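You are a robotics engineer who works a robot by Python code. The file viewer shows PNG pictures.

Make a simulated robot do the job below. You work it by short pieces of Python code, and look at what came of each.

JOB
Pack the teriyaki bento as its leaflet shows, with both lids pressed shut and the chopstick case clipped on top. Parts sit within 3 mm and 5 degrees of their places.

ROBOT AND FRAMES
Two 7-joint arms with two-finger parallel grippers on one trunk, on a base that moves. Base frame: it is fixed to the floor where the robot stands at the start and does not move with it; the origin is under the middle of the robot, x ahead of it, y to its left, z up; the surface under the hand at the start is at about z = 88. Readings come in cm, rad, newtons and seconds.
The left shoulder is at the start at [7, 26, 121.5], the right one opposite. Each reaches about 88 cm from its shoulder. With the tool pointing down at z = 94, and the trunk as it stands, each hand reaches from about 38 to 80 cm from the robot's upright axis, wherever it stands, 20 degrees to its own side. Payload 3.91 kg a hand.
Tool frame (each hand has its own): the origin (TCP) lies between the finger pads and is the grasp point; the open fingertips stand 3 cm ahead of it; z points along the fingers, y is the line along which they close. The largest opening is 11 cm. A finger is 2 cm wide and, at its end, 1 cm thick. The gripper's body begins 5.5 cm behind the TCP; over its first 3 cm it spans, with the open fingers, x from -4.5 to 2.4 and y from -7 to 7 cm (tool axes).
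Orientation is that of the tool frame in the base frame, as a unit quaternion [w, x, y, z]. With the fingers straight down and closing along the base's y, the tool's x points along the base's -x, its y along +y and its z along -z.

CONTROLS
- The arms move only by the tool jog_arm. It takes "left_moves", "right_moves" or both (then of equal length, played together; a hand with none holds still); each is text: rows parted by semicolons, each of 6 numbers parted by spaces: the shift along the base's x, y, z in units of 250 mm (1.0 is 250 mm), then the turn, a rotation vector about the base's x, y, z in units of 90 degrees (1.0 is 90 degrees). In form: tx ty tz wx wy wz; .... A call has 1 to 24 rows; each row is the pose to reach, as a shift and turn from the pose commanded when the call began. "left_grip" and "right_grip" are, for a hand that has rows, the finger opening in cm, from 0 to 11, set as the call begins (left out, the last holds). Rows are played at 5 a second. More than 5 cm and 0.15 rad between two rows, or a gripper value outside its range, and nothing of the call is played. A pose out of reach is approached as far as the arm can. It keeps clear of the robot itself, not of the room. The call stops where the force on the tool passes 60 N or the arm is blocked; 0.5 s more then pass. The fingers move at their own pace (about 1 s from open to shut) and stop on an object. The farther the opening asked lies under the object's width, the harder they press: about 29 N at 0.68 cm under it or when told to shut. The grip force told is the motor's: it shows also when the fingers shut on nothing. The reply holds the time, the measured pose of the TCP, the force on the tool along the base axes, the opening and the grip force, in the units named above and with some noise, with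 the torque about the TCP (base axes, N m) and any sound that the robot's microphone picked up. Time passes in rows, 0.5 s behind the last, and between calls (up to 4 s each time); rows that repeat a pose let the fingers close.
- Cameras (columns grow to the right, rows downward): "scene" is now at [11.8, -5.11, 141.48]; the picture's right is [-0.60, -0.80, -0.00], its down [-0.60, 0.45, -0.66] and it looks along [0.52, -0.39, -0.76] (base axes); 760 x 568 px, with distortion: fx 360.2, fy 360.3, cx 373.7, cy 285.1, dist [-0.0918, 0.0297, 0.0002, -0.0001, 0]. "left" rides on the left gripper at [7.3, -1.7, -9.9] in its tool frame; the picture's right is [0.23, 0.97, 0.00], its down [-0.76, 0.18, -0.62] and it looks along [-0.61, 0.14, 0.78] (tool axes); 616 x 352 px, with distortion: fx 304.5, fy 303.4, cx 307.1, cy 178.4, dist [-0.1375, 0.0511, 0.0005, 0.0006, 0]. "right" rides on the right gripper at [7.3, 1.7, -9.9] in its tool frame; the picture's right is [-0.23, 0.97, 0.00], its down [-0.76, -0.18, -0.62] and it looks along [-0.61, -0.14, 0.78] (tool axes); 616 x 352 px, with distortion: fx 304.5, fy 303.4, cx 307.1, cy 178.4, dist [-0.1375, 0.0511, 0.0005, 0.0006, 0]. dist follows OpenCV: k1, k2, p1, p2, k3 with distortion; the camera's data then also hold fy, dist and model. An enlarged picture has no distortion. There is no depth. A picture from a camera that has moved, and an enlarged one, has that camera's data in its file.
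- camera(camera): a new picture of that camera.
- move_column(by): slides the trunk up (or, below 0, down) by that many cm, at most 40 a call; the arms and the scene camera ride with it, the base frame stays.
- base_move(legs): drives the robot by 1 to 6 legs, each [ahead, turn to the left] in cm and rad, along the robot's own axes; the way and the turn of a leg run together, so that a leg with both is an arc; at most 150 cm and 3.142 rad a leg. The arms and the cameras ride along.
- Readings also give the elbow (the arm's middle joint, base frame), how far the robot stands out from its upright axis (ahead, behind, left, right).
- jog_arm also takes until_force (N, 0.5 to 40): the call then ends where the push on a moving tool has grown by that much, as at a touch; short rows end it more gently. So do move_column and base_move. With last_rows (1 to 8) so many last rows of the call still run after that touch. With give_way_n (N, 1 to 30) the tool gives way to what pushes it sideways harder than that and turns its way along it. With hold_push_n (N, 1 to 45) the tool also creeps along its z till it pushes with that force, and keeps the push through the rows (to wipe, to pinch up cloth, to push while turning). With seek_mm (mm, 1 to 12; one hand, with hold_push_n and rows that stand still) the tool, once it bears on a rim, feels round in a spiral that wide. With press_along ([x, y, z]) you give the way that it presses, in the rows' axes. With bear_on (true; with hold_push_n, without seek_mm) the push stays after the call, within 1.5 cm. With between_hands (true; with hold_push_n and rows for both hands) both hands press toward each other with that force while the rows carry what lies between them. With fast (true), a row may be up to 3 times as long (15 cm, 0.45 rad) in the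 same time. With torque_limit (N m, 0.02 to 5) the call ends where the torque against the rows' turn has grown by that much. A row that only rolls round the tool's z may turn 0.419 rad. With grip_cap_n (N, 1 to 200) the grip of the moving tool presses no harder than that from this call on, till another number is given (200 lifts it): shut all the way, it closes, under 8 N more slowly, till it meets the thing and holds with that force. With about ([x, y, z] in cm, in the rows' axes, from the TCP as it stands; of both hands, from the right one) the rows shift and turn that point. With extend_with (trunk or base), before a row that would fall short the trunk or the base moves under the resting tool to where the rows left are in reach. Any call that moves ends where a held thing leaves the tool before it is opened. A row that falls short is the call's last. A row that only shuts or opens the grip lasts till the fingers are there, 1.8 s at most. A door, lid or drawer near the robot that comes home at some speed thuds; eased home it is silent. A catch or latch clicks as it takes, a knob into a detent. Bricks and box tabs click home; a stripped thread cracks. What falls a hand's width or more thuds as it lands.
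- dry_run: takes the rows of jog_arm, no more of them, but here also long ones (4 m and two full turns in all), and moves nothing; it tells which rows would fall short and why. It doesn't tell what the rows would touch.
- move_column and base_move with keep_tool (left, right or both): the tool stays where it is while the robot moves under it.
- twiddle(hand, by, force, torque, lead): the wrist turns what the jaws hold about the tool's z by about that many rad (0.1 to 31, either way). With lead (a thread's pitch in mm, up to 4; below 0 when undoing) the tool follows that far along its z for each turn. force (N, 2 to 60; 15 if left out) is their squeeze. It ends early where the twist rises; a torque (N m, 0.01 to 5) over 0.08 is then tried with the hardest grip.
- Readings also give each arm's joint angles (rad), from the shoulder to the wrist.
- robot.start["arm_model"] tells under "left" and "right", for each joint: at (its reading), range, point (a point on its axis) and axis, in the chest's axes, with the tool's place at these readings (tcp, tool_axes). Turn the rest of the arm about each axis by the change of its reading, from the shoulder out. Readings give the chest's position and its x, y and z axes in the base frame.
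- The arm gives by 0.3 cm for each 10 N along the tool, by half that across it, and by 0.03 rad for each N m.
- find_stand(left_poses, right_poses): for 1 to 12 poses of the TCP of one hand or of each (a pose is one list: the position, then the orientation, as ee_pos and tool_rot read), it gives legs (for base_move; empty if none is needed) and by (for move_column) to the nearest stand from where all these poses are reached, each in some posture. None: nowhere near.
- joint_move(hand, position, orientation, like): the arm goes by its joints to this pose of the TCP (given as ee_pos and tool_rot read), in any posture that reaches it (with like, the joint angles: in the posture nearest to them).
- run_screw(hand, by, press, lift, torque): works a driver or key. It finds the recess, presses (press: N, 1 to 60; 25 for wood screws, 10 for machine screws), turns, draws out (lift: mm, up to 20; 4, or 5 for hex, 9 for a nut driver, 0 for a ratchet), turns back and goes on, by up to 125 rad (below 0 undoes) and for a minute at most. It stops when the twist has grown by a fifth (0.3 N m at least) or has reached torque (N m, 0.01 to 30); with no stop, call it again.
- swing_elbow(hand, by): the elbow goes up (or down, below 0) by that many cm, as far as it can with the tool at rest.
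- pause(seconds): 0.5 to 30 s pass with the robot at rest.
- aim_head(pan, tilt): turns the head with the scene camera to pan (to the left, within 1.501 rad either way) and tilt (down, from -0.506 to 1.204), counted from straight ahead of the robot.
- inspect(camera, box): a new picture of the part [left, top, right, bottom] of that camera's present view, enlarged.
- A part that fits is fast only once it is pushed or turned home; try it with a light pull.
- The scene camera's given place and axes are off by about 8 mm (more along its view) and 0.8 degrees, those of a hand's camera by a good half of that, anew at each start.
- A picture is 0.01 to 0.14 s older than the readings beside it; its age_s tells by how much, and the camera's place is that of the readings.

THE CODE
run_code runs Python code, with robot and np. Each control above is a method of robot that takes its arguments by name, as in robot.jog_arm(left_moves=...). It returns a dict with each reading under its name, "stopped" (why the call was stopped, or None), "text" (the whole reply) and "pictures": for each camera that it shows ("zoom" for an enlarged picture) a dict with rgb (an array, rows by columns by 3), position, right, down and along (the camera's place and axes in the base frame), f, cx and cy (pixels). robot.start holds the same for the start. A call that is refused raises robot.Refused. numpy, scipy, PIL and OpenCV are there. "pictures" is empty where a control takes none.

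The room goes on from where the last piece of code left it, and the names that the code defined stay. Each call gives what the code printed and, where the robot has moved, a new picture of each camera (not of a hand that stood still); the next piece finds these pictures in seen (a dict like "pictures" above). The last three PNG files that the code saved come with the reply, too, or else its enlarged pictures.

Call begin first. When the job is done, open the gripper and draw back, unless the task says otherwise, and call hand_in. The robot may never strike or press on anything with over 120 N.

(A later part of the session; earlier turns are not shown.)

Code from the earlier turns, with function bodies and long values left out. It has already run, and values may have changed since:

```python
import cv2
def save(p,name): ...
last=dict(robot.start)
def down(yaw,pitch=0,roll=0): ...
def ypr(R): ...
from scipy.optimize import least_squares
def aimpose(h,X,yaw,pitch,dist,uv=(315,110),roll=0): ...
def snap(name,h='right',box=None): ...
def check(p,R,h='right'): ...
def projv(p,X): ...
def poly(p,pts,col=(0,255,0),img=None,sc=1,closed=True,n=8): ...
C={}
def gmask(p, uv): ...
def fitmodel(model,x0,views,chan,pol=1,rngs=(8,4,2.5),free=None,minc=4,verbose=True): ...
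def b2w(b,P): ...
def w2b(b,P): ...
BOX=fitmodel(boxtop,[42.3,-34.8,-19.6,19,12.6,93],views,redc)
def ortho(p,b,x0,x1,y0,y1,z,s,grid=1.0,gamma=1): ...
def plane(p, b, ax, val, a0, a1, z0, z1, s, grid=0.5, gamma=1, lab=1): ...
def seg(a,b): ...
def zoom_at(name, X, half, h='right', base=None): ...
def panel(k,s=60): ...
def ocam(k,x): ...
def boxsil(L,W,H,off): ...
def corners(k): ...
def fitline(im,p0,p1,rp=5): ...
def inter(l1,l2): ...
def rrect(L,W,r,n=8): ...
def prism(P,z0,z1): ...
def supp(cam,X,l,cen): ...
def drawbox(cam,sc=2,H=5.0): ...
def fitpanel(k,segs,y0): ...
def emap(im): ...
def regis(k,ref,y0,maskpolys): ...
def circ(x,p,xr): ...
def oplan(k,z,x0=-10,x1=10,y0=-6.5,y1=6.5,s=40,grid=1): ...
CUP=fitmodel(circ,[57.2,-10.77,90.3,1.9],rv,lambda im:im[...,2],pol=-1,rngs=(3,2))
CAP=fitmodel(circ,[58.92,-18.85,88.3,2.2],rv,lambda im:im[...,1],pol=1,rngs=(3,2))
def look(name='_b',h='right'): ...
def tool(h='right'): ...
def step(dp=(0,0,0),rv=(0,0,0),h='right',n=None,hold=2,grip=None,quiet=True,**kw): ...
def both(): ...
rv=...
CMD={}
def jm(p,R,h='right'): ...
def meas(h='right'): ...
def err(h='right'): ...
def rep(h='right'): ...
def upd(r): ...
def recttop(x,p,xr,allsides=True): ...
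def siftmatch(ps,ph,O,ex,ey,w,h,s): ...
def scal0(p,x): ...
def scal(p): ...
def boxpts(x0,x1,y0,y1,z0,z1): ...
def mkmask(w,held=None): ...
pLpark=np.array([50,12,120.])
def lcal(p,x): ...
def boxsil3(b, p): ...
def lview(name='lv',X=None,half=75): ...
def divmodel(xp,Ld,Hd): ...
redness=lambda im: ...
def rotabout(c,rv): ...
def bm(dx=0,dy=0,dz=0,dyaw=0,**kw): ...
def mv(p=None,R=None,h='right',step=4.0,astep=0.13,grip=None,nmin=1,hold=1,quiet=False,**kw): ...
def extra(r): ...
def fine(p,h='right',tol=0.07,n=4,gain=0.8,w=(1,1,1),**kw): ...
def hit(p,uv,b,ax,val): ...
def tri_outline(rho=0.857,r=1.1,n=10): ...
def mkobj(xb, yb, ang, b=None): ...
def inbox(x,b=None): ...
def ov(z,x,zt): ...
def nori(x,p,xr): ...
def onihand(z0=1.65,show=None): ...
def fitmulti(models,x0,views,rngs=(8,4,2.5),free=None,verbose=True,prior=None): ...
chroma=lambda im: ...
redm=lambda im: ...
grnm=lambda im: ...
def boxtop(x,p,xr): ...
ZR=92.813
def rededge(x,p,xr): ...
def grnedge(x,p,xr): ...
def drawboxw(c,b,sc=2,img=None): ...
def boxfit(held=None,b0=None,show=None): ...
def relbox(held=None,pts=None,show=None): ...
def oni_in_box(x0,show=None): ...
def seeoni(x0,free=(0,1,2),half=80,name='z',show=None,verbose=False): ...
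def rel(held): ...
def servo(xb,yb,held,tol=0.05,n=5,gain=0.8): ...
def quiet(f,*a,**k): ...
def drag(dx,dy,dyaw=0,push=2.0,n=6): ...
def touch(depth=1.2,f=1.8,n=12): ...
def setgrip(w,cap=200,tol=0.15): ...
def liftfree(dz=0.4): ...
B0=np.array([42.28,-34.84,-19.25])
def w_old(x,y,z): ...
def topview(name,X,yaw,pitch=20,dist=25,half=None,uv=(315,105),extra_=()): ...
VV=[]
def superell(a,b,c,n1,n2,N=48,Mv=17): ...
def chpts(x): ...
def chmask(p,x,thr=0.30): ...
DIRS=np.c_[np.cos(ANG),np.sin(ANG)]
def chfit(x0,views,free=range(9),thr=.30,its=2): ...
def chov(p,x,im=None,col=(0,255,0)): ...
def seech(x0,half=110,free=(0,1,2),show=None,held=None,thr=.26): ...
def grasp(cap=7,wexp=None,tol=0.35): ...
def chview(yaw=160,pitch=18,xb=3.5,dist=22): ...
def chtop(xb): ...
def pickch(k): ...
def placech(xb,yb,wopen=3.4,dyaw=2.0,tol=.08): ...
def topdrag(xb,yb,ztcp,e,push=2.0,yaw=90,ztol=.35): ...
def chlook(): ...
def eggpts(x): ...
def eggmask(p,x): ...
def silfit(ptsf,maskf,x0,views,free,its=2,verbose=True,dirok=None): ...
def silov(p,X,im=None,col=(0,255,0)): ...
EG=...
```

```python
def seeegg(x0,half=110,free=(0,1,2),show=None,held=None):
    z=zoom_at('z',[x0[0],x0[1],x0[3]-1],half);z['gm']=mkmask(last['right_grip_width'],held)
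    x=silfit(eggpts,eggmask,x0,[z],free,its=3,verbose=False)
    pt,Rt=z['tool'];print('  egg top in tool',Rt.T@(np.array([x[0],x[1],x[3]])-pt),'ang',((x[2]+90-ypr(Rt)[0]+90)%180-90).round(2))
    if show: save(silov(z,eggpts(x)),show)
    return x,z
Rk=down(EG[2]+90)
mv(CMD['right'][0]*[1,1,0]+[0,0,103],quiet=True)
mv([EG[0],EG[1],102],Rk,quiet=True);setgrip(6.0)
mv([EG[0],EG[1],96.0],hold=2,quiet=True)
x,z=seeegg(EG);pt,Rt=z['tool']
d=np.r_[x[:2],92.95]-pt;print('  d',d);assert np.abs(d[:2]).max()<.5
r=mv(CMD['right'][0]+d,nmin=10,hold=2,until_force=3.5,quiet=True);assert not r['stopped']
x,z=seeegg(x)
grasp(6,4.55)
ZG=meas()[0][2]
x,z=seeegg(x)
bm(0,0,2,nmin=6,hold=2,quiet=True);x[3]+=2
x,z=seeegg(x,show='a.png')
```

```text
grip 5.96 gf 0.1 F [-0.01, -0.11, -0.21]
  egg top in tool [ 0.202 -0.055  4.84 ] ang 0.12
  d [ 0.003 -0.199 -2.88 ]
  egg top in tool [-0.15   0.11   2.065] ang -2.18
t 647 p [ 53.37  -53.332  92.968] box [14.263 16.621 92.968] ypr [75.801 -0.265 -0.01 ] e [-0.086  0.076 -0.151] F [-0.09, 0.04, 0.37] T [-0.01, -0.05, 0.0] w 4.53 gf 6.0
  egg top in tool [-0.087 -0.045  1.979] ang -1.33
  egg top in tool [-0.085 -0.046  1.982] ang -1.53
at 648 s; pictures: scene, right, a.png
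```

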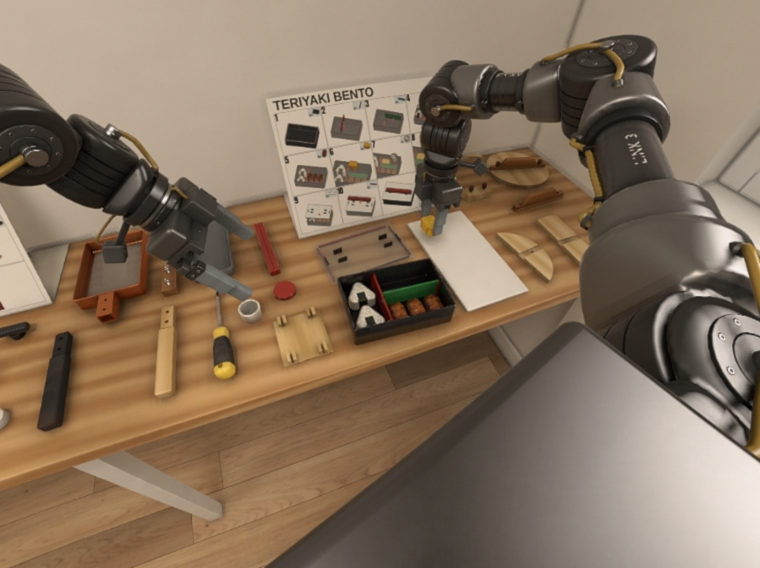

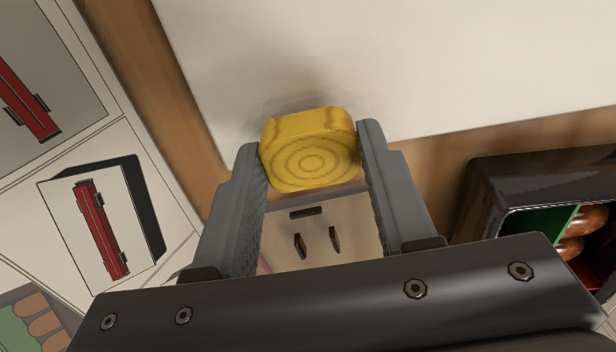

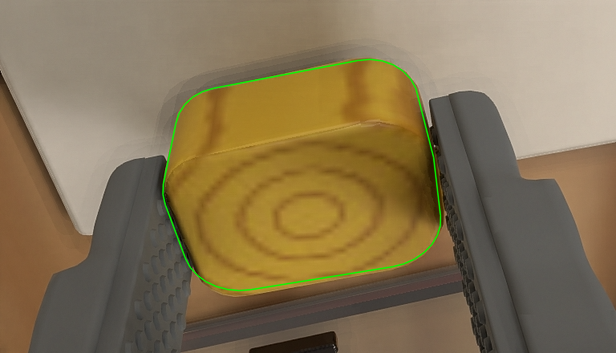

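```python
heldE=[boxpts(-1.8,1.8,-2.4,2.4,1.8,4.6)]
def place(xb,yb,zexp,wopen,held,yaw=180,tol=.08):
    mv(CMD['right'][0]*[1,1,0]+[0,0,100.5],nmin=2,quiet=True)
    Rp=down(yaw+BOX[2])
    mv(b2w(BOX,[xb,yb,100.3]),Rp,step=3,astep=.11,quiet=True)
    mv(b2w(BOX,[xb,yb,zexp+5.4]),hold=2,quiet=True)
    t,b=servo(xb,yb,held,tol=tol,n=3)
    r=bm(0,0,zexp+2.8-t[2],nmin=8,hold=2,until_force=3.5,quiet=True);assert not r['stopped']
    t,b=servo(xb,yb,held,tol=tol,n=3)
    r=bm(0,0,zexp+.7-t[2],nmin=12,hold=2,until_force=3,quiet=True);assert not r['stopped']
    t,b=servo(xb,yb,held,tol=tol,n=3)
    s=touch(1.2,2.0,14);assert s
    t=rel(held)[0];print('  down at',t);assert abs(t[2]-zexp)<0.3
    setgrip(wopen);liftfree()
    bm(0,0,5.5,nmin=8,quiet=True)
place(1.65,3.6,92.65,5.0,heldE,yaw=180.7)
mv(b2w(BOX,[3,3,101]),down(110),quiet=True)
setgrip(9)
def topat(xb,yb,zz=90.5):
    p,R=aimpose('right',b2w(BOX,[xb,yb,zz]),90+BOX[2],22,22,(315,105))
    mv(p,R,hold=2,quiet=True)
    b,_=boxfit();return b
def egg_in_box(x0,b):
    x0=np.array(x0);x0[3]=90.66+b[5]-ZR
    z=zoom_at('z',x0[[0,1,3]],80);z['gm']=mkmask(last['right_grip_width'])
    x=silfit(eggpts,eggmask,x0,[z],[0,1,2],its=3);e=inbox(x,b);e[2]=(e[2]+90)%180-90;print('  egg in box',e)
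    save(silov(z,eggpts(x)),'a.png');return x,e
b=topat(1.6,3.5)
x,e=egg_in_box(np.r_[mkobj(1.6,3.5,0),EG[3:]],b)
```

```text
servo [ 1.542  3.689 97.83 ] yaw 0.84
   servo [ 1.624  3.613 97.869] yaw 0.81
   servo [ 1.722  3.509 95.429] yaw 0.77
   servo [ 1.655  3.556 95.384] yaw 0.78
   servo [ 1.634  3.651 93.434] yaw 0.62
  >> ['stopped in row 11 (right hand): the force on the tool changed by as much as was asked']
t 663 p [ 45.449 -36.953  92.704] box [ 1.574  3.582 92.704] ypr [160.775  -0.169  -0.037] e [0.017 0.105 0.   ] F [0.9, 0.0, 2.3] T [0.03, 0.0, 0.02] w 4.53 gf 5.7
  down at [ 1.666  3.637 92.624]
  grip 5.07 gf 0.2 F [0.09, -0.21, 0.37]
  lift test F [-0.03, 0.14, 0.02]
  grip 8.97 gf 0.1 F [0.03, -0.03, 0.02]
  fit [ 42.583 -34.304 -20.108  19.365  12.757  92.888] n 248 med 0.282
  sil [  45.277  -37.062 -110.587   90.735    1.562    2.275    0.963    2.303] n 36 med 0.03
  egg in box [ 1.664  3.478 -0.479]
at 674 s; pictures: scene, right, a.png
```

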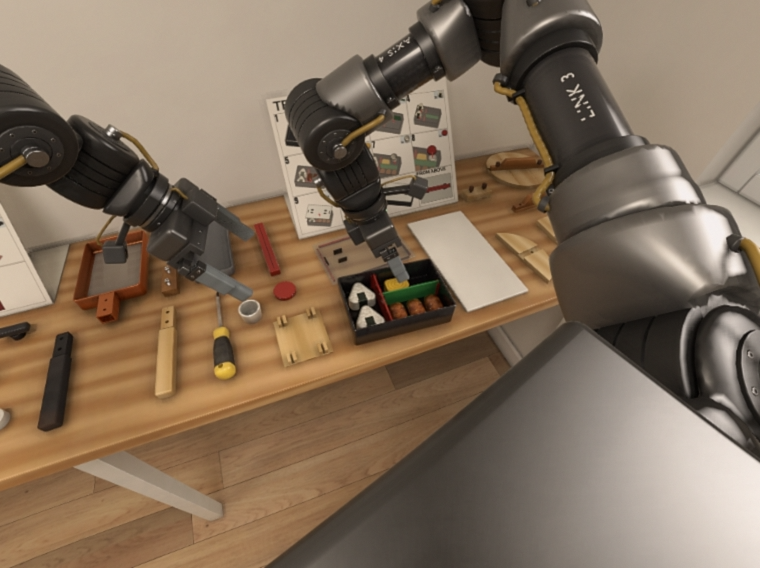

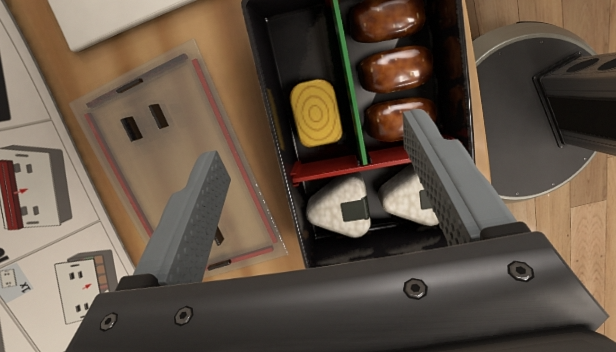

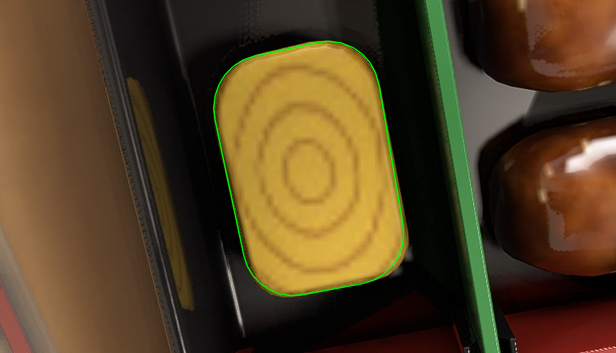

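```python
mv(b2w(BOX,[1.6,3.5,100.5]),down(90+BOX[2]),quiet=True);setgrip(0.0)
topdrag(e[0],e[1],93.93,[0.83-e[0],3.52-e[1],-e[2]],push=1.5)
setgrip(9)
b=topat(0.9,3.5)
x,e=egg_in_box(np.r_[mkobj(.83,3.5,0),EG[3:]],b)
```

```text
grip 0.0 gf 23.2 F [-0.13, 0.08, -0.04]
  touch at [ 1.706  3.365 93.86 ]
  moved [-0.87   0.056 -0.032] [0.01, -0.04, 1.67]
  grip 9.03 gf 0.0 F [0.05, 0.09, 0.06]
  fit [ 42.619 -34.294 -20.042  19.365  12.757  92.753] n 263 med 0.25
  sil [  45.52   -36.286 -107.363   90.6      1.562    2.275    0.963    2.303] n 36 med 0.038
  egg in box [0.878 3.408 2.679]
at 692 s; pictures: scene, right, a.png
```

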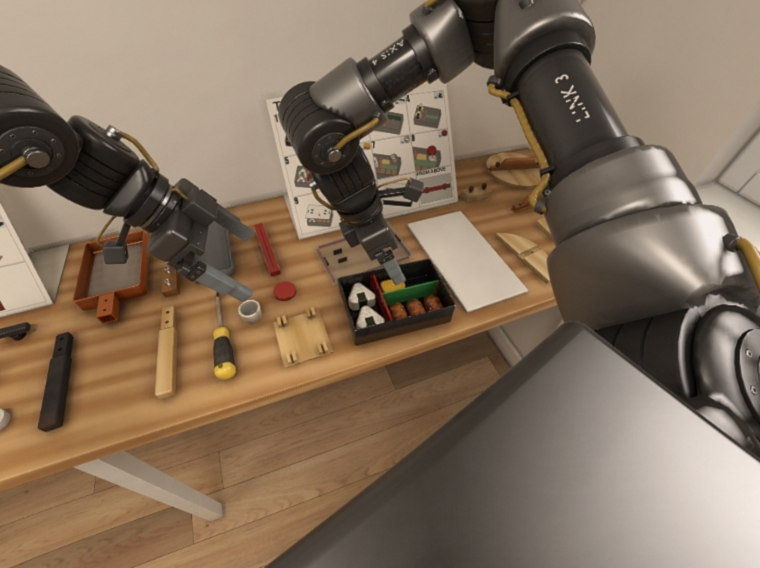

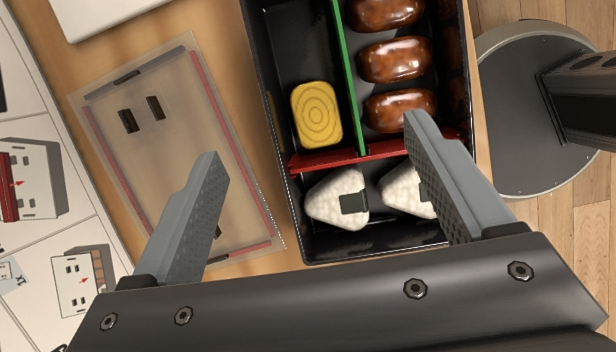

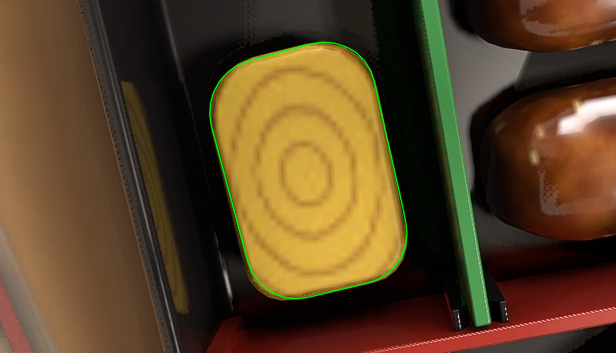

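```python
mv(b2w(BOX,[0.9,3.5,100.5]),down(90+BOX[2]),quiet=True);setgrip(0.0)
topdrag(e[0],e[1],93.9,[0.82-e[0],3.53-e[1],-e[2]],push=2.5)
setgrip(9)
b=topat(0.9,3.5)
x,e=egg_in_box(np.r_[mkobj(.83,3.5,0),EG[3:]],b)
```

```text
grip 0.02 gf 23.0 F [0.01, -0.14, 0.05]
  touch at [ 0.847  3.378 93.799]
  moved [0.019 0.084 0.053] [0.55, -0.47, 2.74]
  grip 9.02 gf 0.0 F [-0.16, 0.09, 0.01]
  fit [ 42.626 -34.253 -20.06   19.365  12.757  92.824] n 263 med 0.263
  sil [  45.633  -36.272 -108.501   90.671    1.562    2.275    0.963    2.303] n 36 med 0.037
  egg in box [0.865 3.516 1.559]
at 711 s; pictures: scene, a.png
```

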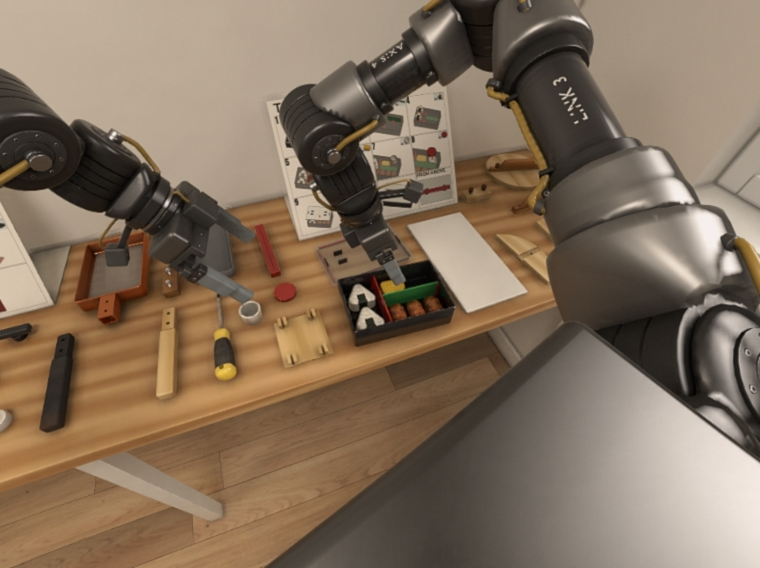

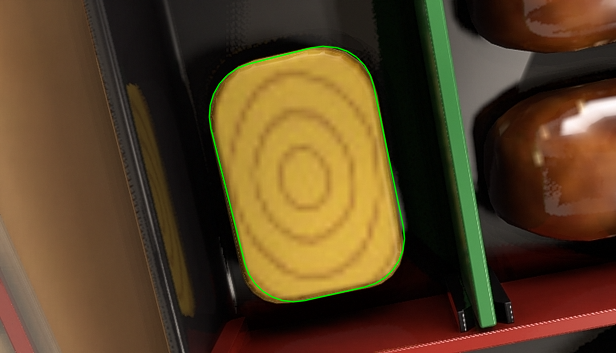

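```python
mv(b2w(BOX,[0.9,3.5,100.5]),down(90+BOX[2]),quiet=True);setgrip(0.0)
topdrag(e[0],e[1],93.87,[-0.04,0,-3.0],push=3.0)
setgrip(9)
b=topat(0.9,3.5)
x,e=egg_in_box(np.r_[mkobj(.83,3.5,0),EG[3:]],b)
save(ortho(C['z'],b,-2.5,4,0.5,6.5,90.6+b[5]-ZR,110,grid=.5),'a.png')
```

```text
grip 0.01 gf 21.3 F [-0.01, -0.01, -0.11]
  touch at [ 0.92   3.518 93.869]
  moved [-0.048  0.019 -0.002] [0.83, -1.2, 3.0]
  grip 9.0 gf 0.1 F [0.0, 0.08, -0.02]
  fit [ 42.743 -34.101 -20.065  19.365  12.757  92.754] n 263 med 0.271
  sil [  45.755  -36.047 -108.837   90.601    1.562    2.275    0.963    2.303] n 36 med 0.032
  egg in box [0.794 3.497 1.228]
at 730 s; pictures: scene, a.png
```

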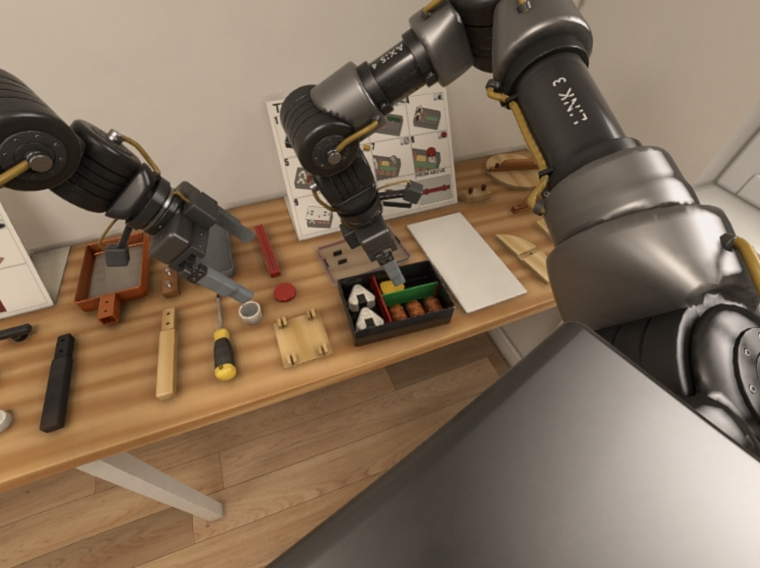

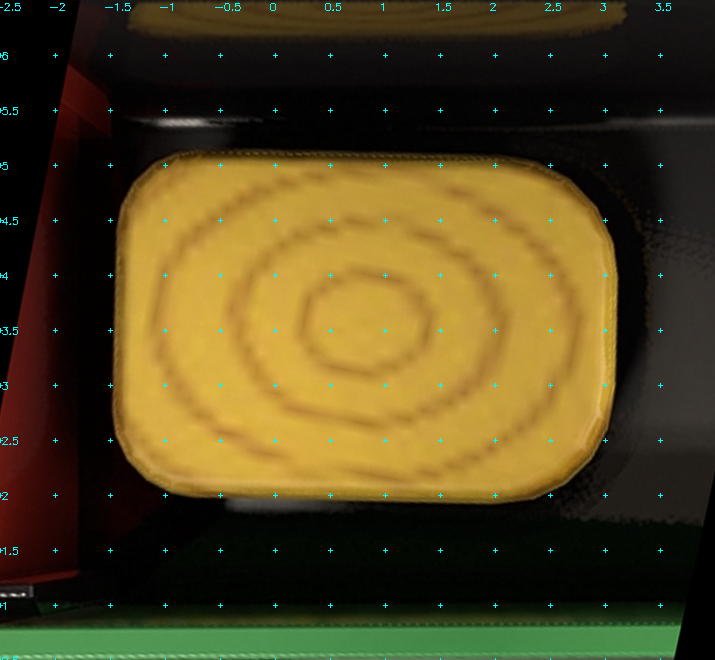

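```python
mv(pLpark,h='left',quiet=True)
setgrip(11)
mv(b2w(BOX,[-8,4,104]),down(90+BOX[2]),quiet=True)
V2=[]
for i,(y,pt_,X) in enumerate([(70,-22,CAP),(90,10,CAP),(200,5,CAP),(70,-20,CUP),(90,15,CUP),(200,10,CUP)]):
    p,R=aimpose('right',X[:3],y,pt_,25 if pt_>-10 else 30,(315,130))
    print(p,(p+3*R[:,2])[2],w2b(BOX,p),check(p,R))
    assert (p+3*R[:,2])[2]>95.5
    mv(p,R,hold=2,quiet=True)
    V2.append(zoom_at('k%d'%i,X[:3],52))
save(np.vstack([np.hstack([v['rgb'][::-1,::-1] for v in V2[:3]]),np.hstack([v['rgb'][::-1,::-1] for v in V2[3:]])]),'a.png')
```

```text
grip 10.98 gf 0.1 F [-0.07, -0.17, 0.14]
[ 53.688 -30.605 100.904] 98.12203380238905 [ -7.206   9.158 100.904] (np.float64(0.0005859920152009057), np.float64(0.409383825105643))
[ 58.466 -21.556 101.124] 98.1692275914473 [-17.343  10.557 101.124] (np.float64(0.0011288604269192014), np.float64(0.28825284017437114))
[ 62.615 -17.958 100.84 ] 97.85112363104797 [-22.141  13.229 100.84 ] (np.float64(0.0008932843292540231), np.float64(0.35267673967232227))
[ 52.117 -22.166 103.297] 100.47756962752283 [-14.601   4.799 103.297] (np.float64(0.0005553187432552115), np.float64(0.42246078185778035))
[ 56.744 -12.424 103.265] 100.36696265346644 [-25.338   5.821 103.265] (np.float64(0.0018244282125783617), np.float64(0.2753041170668451))
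[ 59.875 -10.302 103.076] 100.12196435031244 [-28.401   8.039 103.076] (np.float64(0.0007641286973563611), np.float64(0.3843324189095467))
at 752 s; pictures: scene, right, left, a.png
```

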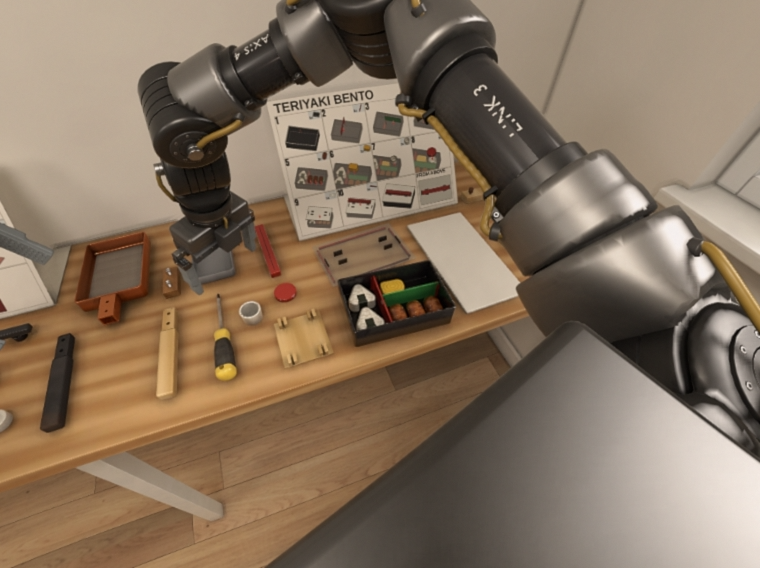

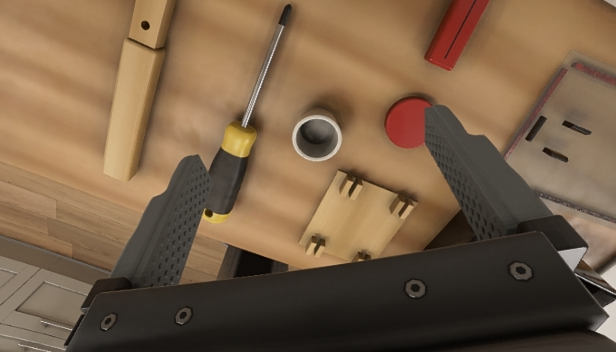

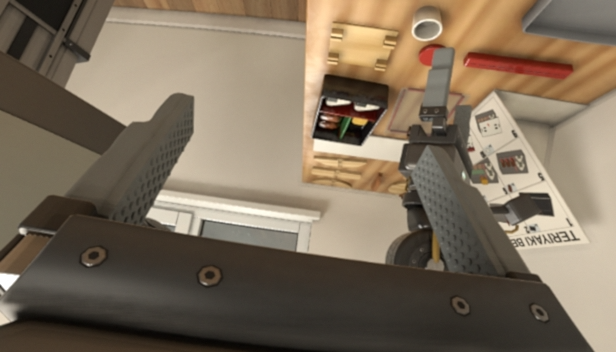

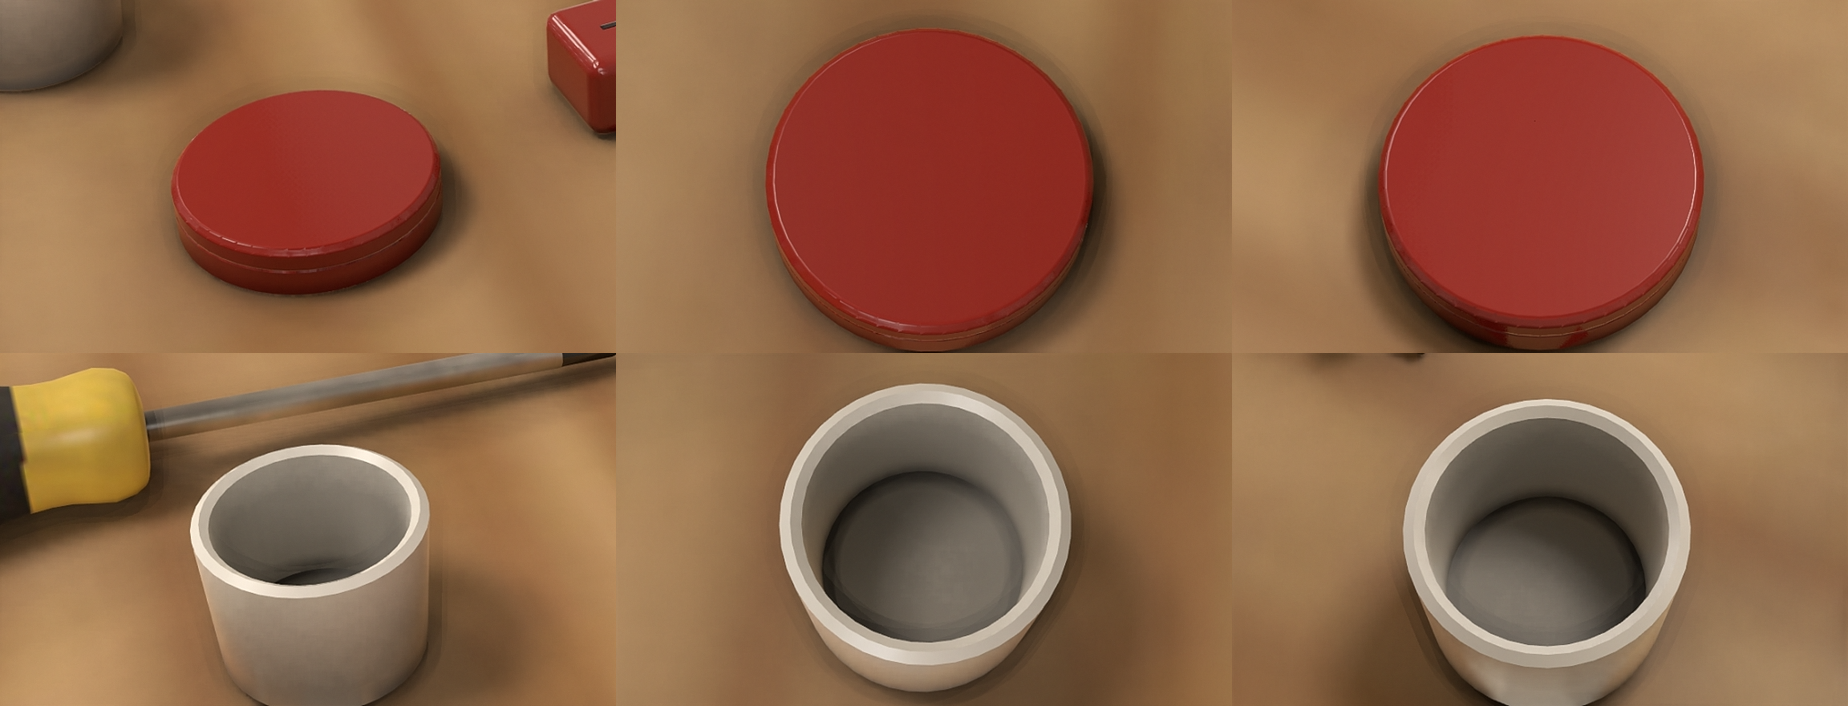

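```python
def circnear(x,p,xr):
    a=np.linspace(0,2*np.pi,60,endpoint=False);n=np.c_[np.cos(a),np.sin(a),0*a];t=np.c_[-np.sin(a),np.cos(a),0*a]
    X=np.array(x[:3])+x[3]*n
    v=np.array(p['position'])-(np.array(xr[:3])+xr[3]*n)
    near=(v*n).sum(1)>0.25*v[:,2]
    return X[near],(X+.05*t)[near],(X+.05*n)[near]
blue=lambda im:im[...,2]
green=lambda im:im[...,1]
CUP=fitmodel(circ,CUP,V2[3:]+rv,blue,pol=-1,rngs=(3,2))
CAP=fitmodel(circ,CAP,V2[:3]+rv,green,pol=1,rngs=(3,2))
def ring(c,r,z,n=48):
    a=np.linspace(0,2*np.pi,n,endpoint=False);return np.c_[c[0]+r*np.cos(a),c[1]+r*np.sin(a),np.full(n,z)]
def sideplane(p,c,w=3,z0=87.4,z1=91.4,s=120,off=0):
    d=np.array(p['position'])[:2]-c[:2];d/=np.linalg.norm(d);fr=[c[0],c[1],np.degrees(np.arctan2(-d[1],-d[0]))]
    return plane(p,fr,1,-off,-w,w,z0,z1,s,grid=.25,lab=.5)
save(np.hstack([sideplane(V2[0],CAP,off=2.26),sideplane(V2[3],CUP,off=2.0)]),'a.png')
save(np.hstack([ortho(V2[4],[CUP[0],CUP[1],0],-2.5,2.5,-2.5,2.5,CUP[2],110,grid=.25),ortho(V2[1],[CAP[0],CAP[1],0],-2.5,2.5,-2.5,2.5,CAP[2],110,grid=.25)]),'b.png')
```

```text
Traceback (most recent call last):
  File "code110", line 10, in <module>
    CUP=fitmodel(circ,CUP,V2[3:]+rv,blue,pol=-1,rngs=(3,2))
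                          ~~~~~~^~~
TypeError: unsupported operand type(s) for +: 'dict' and 'float'
at 752 s; pictures: none, as the robot has not moved
```

```python
RV=[C[n] for n in ['r0z','r1z','r2z','r3z','r4z','r5z']]
CUP=fitmodel(circ,CUP,V2[3:]+RV,blue,pol=-1,rngs=(3,2))
CAP=fitmodel(circ,CAP,V2[:3]+RV,green,pol=1,rngs=(3,2))
def ring(c,r,z,n=48):
    a=np.linspace(0,2*np.pi,n,endpoint=False);return np.c_[c[0]+r*np.cos(a),c[1]+r*np.sin(a),np.full(n,z)]
def sideplane(p,c,w=3,z0=87.4,z1=91.4,s=120,off=0):
    d=np.array(p['position'])[:2]-c[:2];d/=np.linalg.norm(d);fr=[c[0],c[1],np.degrees(np.arctan2(-d[1],-d[0]))]
    return plane(p,fr,1,-off,-w,w,z0,z1,s,grid=.25,lab=.5)
save(np.hstack([sideplane(V2[0],CAP,off=2.26),sideplane(V2[3],CUP,off=2.0)]),'a.png')
save(np.hstack([ortho(V2[4],[CUP[0],CUP[1],0],-2.5,2.5,-2.5,2.5,CUP[2],110,grid=.5),ortho(V2[1],[CAP[0],CAP[1],0],-2.5,2.5,-2.5,2.5,CAP[2],110,grid=.5)]),'b.png')
```

```text
[ 57.181 -10.803  90.514   1.993] n 300 med 0.298
[ 58.903 -18.839  88.627   2.247] n 275 med 0.318
at 752 s; pictures: a.png, b.png
```

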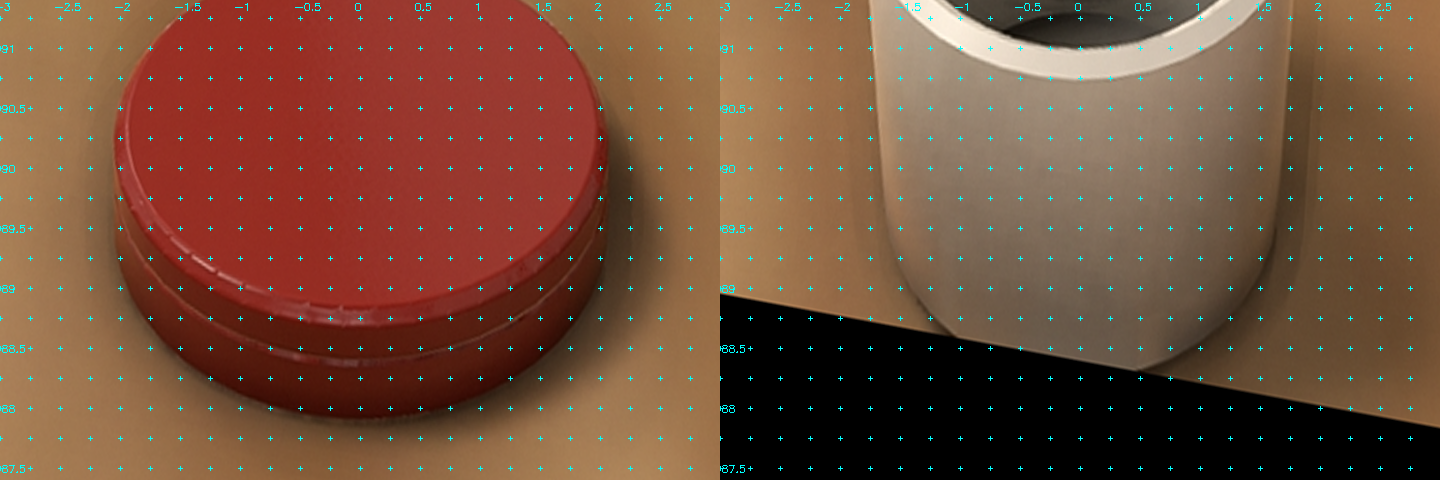

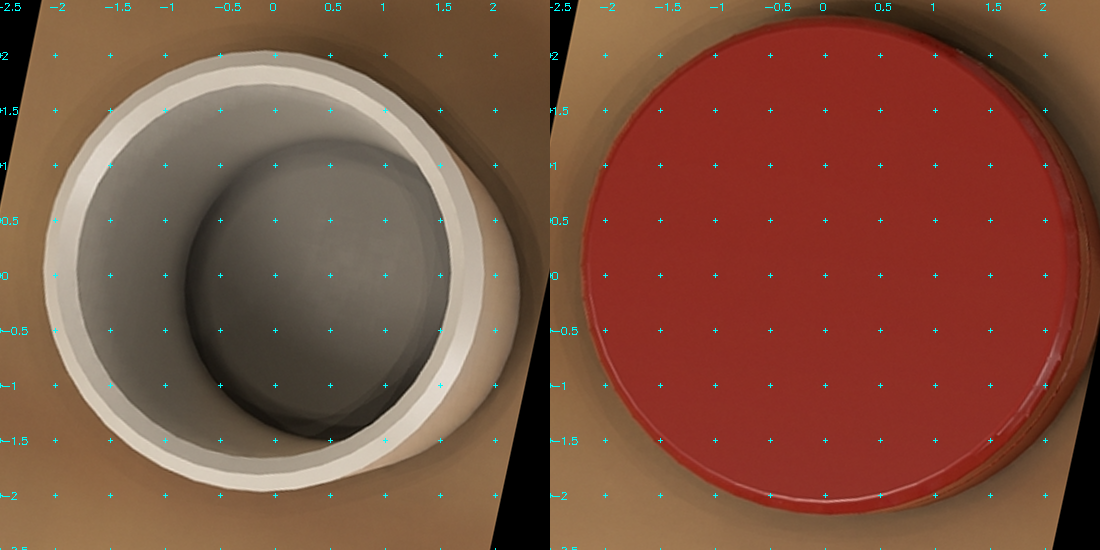

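```python
def seecirc(x0,chan,pol,half=110,free=(0,1),show=None,model=circ,rngs=(12,5,2)):
    z=zoom_at('z',x0[:3],half);z['gm']=mkmask(last['right_grip_width'])
    x=fitmodel(model,x0,[z],chan,pol=pol,rngs=rngs,free=list(free))
    pt,Rt=z['tool'];print('  centre in tool',Rt.T@(x[:3]-pt))
    if show: save(poly(z,ring(x,x[3],x[2]),n=2,sc=2),show)
    return x,z
Rc_=down(180+BOX[2])
mv([CUP[0],CUP[1],102],Rc_,quiet=True)
setgrip(0.0)
mv([CUP[0],CUP[1],97.5],hold=2,quiet=True)
x,z=seecirc(CUP,blue,-1,show='a.png');print(x[:2]-z['tool'][0][:2])
```

```text
grip 0.0 gf 22.2 F [-0.08, -0.02, -0.11]
[ 57.048 -10.737  90.514   1.993] n 15 med 0.251
  centre in tool [-0.102 -0.038  6.837]
[-0.119  0.061]
at 757 s; pictures: scene, right, a.png
```

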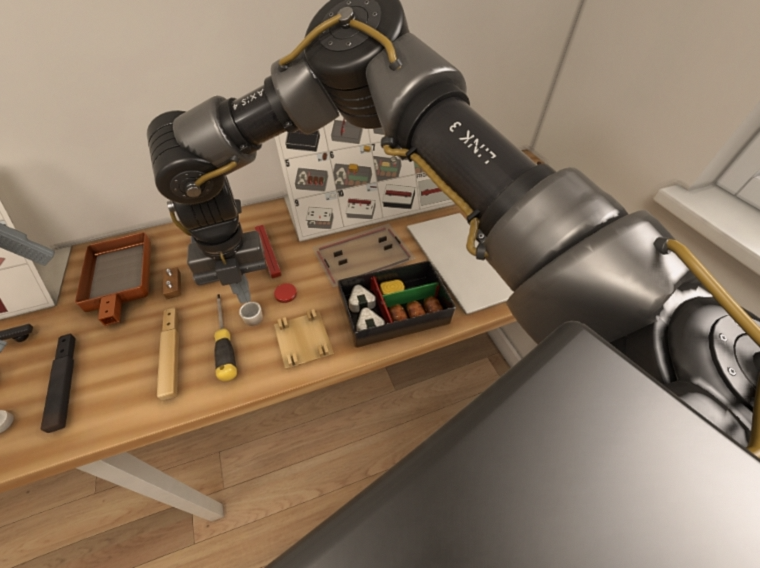

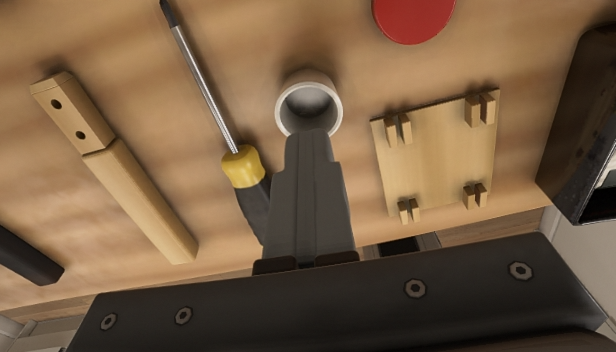

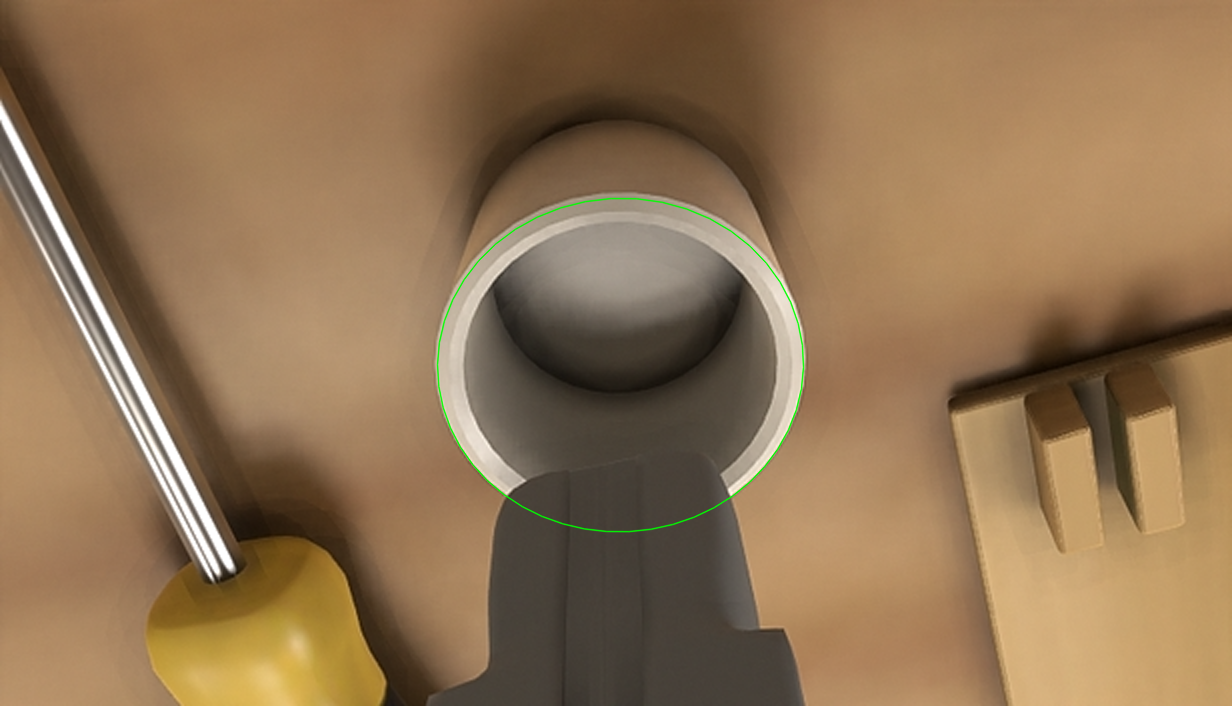

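```python
def circall(x,p,xr):
    a=np.linspace(0,2*np.pi,72,endpoint=False);n=np.c_[np.cos(a),np.sin(a),0*a];t=np.c_[-np.sin(a),np.cos(a),0*a]
    X=np.array(x[:3])+x[3]*n;return X,X+.05*t,X+.05*n
mv(CMD['right'][0]+[-.05,.03,-2.9],nmin=4,hold=2,quiet=True)
x,z=seecirc(x,blue,-1,model=circall,free=(0,1,2),rngs=(8,4,2));d=x[:2]-z['tool'][0][:2];print(d)
assert np.abs(d).max()<.4
mv(CMD['right'][0]+np.r_[d*.8,0],hold=2,quiet=True)
x,z=seecirc(x,blue,-1,model=circall,free=(0,1,2),rngs=(8,4,2))
r=mv(CMD['right'][0]*[1,1,0]+[0,0,92.35],nmin=14,hold=2,until_force=2.5);assert not r['stopped']
mv(grip=1.0,hold=8,grip_cap_n=200)
x,z=seecirc(x,blue,-1,model=circall,free=(0,1,2),rngs=(8,4,2),show='a.png')
```

```text
[ 57.164 -10.818  90.587   1.993] n 40 med 0.029
  centre in tool [-0.006  0.092  3.813]
[-0.06  -0.087]
[ 57.162 -10.772  90.524   1.993] n 41 med 0.01
  centre in tool [0.021 0.01  3.915]
t 762 p [ 57.082 -10.773  92.144] box [-27.004   5.574  92.144] ypr [160.12   -0.285   0.194] e [-0.001  0.069 -0.206] F [0.25, 0.11, 0.0] T [-0.01, -0.01, 0.04] w 0.0 gf 21.9
t 765 p [ 57.106 -10.758  92.144] box [-27.027   5.592  92.144] ypr [160.116  -0.288   0.194] e [ 0.023  0.085 -0.206] F [0.13, -0.12, 0.28] T [0.0, -0.01, -0.01] w 0.66 gf 0.1
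Traceback (most recent call last):
  File "code113", line 12, in <module>
    x,z=seecirc(x,blue,-1,model=circall,free=(0,1,2),rngs=(8,4,2),show='a.png')
        ~~~~~~~^^^^^^^^^^^^^^^^^^^^^^^^^^^^^^^^^^^^^^^^^^^^^^^^^^^^^^^^^^^^^^^^
  File "code112", line 4, in seecirc
    x=fitmodel(model,x0,[z],chan,pol=pol,rngs=rngs,free=list(free))
  File "code18", line 45, in fitmodel
    s=least_squares(f,x[free],loss='cauchy',f_scale=0.5,x_scale=0.1);x[free]=s.x
  File "code18", line 44, in f
    return np.concatenate([((projv(p,model(z,p,xr)[0][idx])-uv)*n).sum(1)/(p['f']/304)**0.7 for p,idx,uv,n in obs])
           ~~~~~~~~~~~~~~^^^^^^^^^^^^^^^^^^^^^^^^^^^^^^^^^^^^^^^^^^^^^^^^^^^^^^^^^^^^^^^^^^^^^^^^^^^^^^^^^^^^^^^^^^
ValueError: need at least one array to concatenate
at 765 s; pictures: scene, right, 1776_zoom.png, 1779_zoom.png, 1785_zoom.png
```

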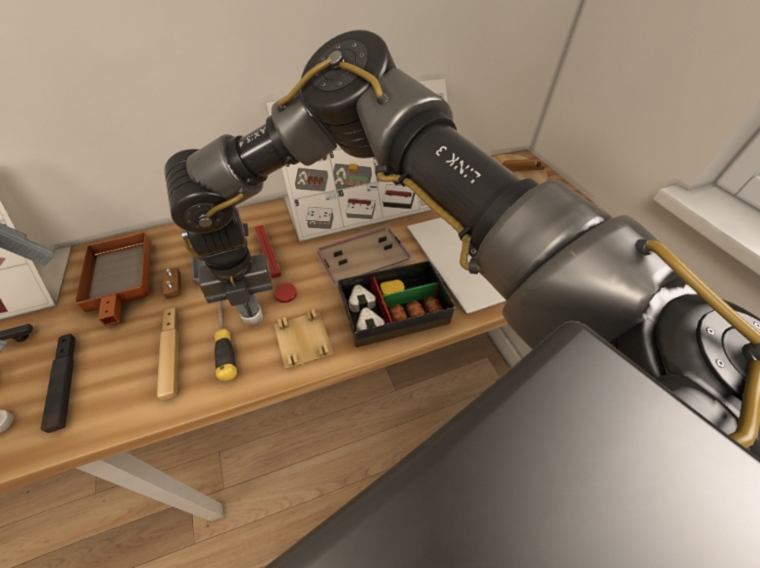

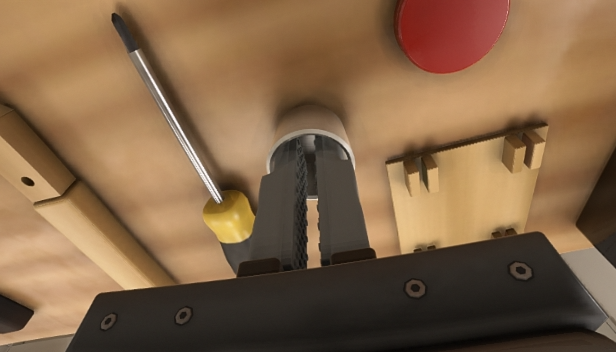

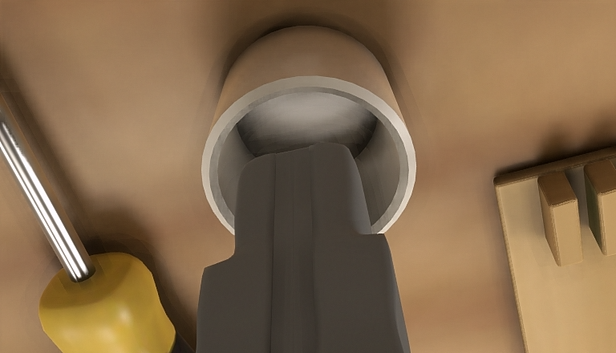

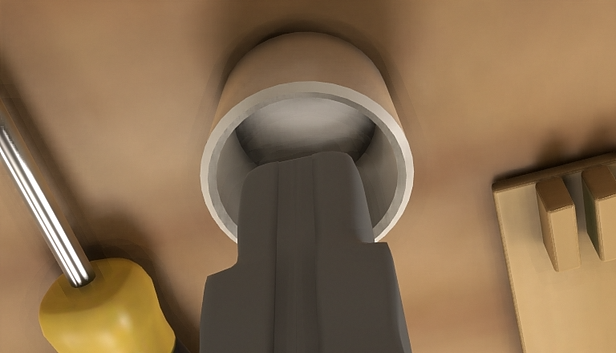

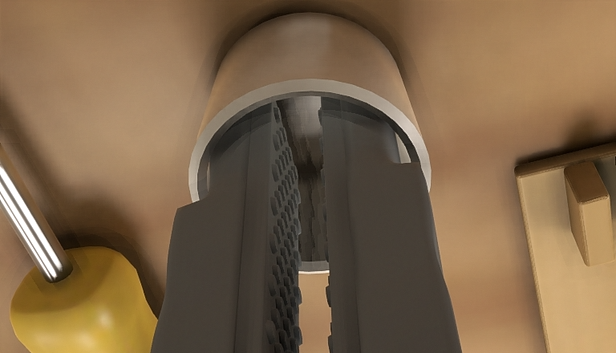

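```python
ZC=meas()[0][2]
z0=snap('z0',box=[200,80,420,206])
bm(0,0,2,nmin=8,hold=3)
z1=snap('z1',box=[200,80,420,206])
s=zoom_at('sz',meas()[0]-[0,0,2],62,'scene')
save(np.hstack([z0['rgb'],z1['rgb']]),'a.png');save(s,'b.png')
```

```text
t 767 p [ 57.076 -10.848  94.186] box [-26.932   5.595  94.186] ypr [160.138  -0.255   0.172] e [-0.007 -0.006 -0.164] F [0.08, 0.37, 0.11] T [-0.02, -0.03, 0.01] w 0.66 gf 0.0
at 767 s; pictures: scene, right, a.png, b.png
```

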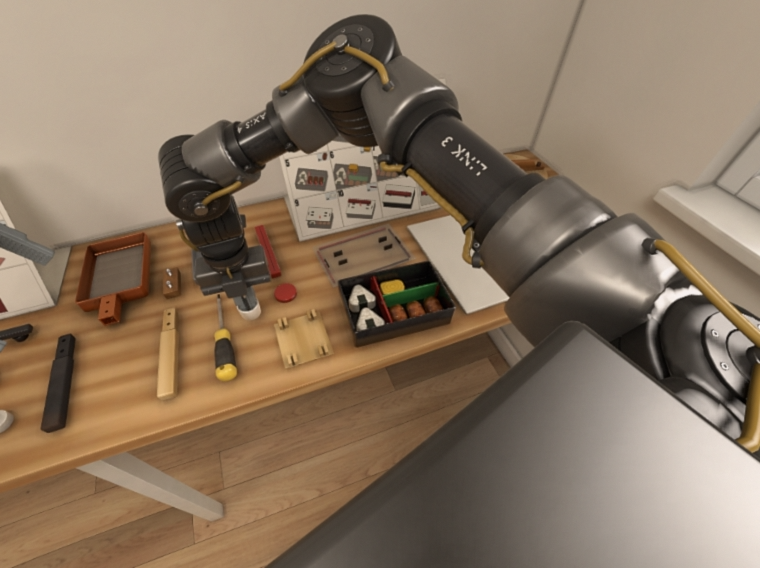

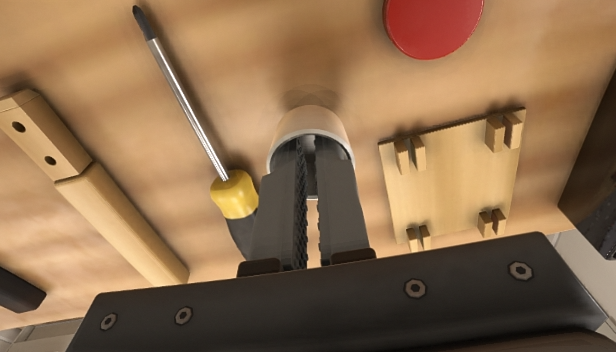

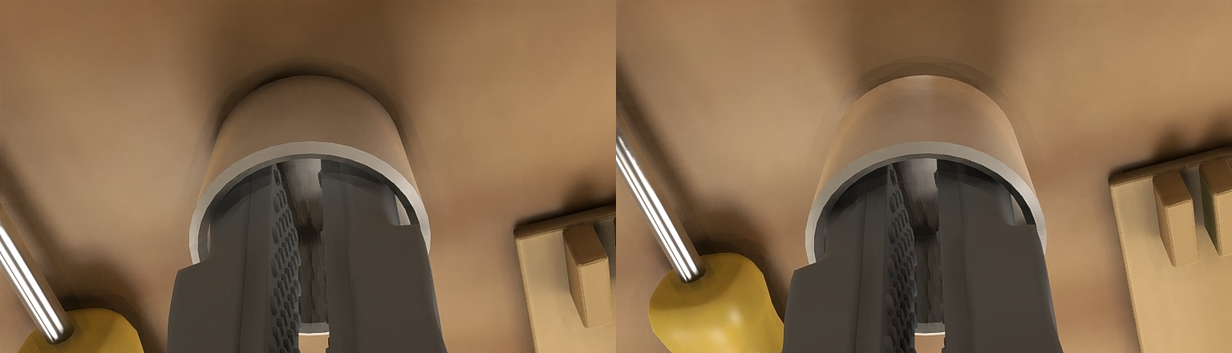

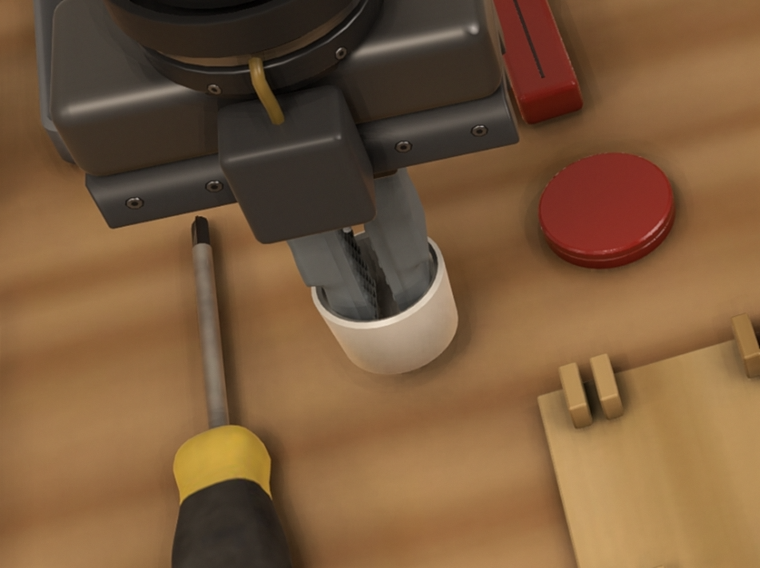

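```python
heldU=[boxpts(-2.1,2.1,-2.1,2.1,1.3,4.4)]
def place(xb,yb,zexp,wopen,held,yaw=180,tol=.08,lift=True):
    mv(CMD['right'][0]*[1,1,0]+[0,0,100.5],nmin=2,quiet=True)
    Rp=down(yaw+BOX[2])
    mv(b2w(BOX,[xb,yb,100.3]),Rp,step=3,astep=.11,quiet=True)
    mv(b2w(BOX,[xb,yb,zexp+5.4]),hold=2,quiet=True)
    t,b=servo(xb,yb,held,tol=tol,n=3)
    r=bm(0,0,zexp+2.8-t[2],nmin=12,hold=2,until_force=3,quiet=True);assert not r['stopped']
    t,b=servo(xb,yb,held,tol=tol,n=3)
    r=bm(0,0,zexp+.7-t[2],nmin=12,hold=2,until_force=3,quiet=True);assert not r['stopped']
    t,b=servo(xb,yb,held,tol=tol,n=3)
    s=touch(1.2,2.0,14);assert s
    t=rel(held)[0];print('  down at',t);assert abs(t[2]-zexp)<0.3
    setgrip(wopen);liftfree()
    if lift: bm(0,0,5.5,nmin=8,quiet=True)
place(6.26,3.5,92.5,0.0,heldU)
def cup_in_box(xb,yb,b,show='a.png'):
    x0=np.r_[b2w(b,[xb,yb,90.88+b[5]-ZR]),1.993]
    x,z=seecirc(x0,blue,-1,half=80,model=circall,rngs=(14,5,2),show=show);e=w2b(b,x[:3]);print('  cup in box',e);return e
mv(b2w(BOX,[5,3,101]),down(110),quiet=True);setgrip(9)
b=topat(6.2,3.5);e=cup_in_box(6.26,3.5,b)
```

```text
servo [ 6.321  3.527 97.502] yaw 0.23
   servo [ 6.274  3.511 95.419] yaw 0.14
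   servo [ 6.218  3.478 93.345] yaw 0.2
  >> ['stopped in row 10 (right hand): the force on the tool changed by as much as was asked']
t 780 p [ 43.797 -41.301  92.647] box [ 6.225  3.515 92.647] ypr [160.149  -0.135  -0.109] e [0.026 0.028 0.   ] F [0.1, 0.0, 0.3] T [-0.01, -0.01, 0.01] w 0.66 gf 0.1
  down at [ 6.297  3.524 92.62 ]
  grip 0.02 gf 12.1 F [0.06, -0.18, 0.1]
  lift test F [0.09, 0.1, -0.04]
  grip 8.97 gf 0.1 F [-0.08, -0.11, -0.04]
  fit [ 42.608 -34.183 -19.89   19.365  12.757  92.954] n 323 med 0.221
[ 43.714 -41.284  91.021   1.993] n 72 med 0.192
  centre in tool [-1.547  0.274  9.714]
  cup in box [ 6.301  3.456 91.021]
at 792 s; pictures: scene, right, a.png
```

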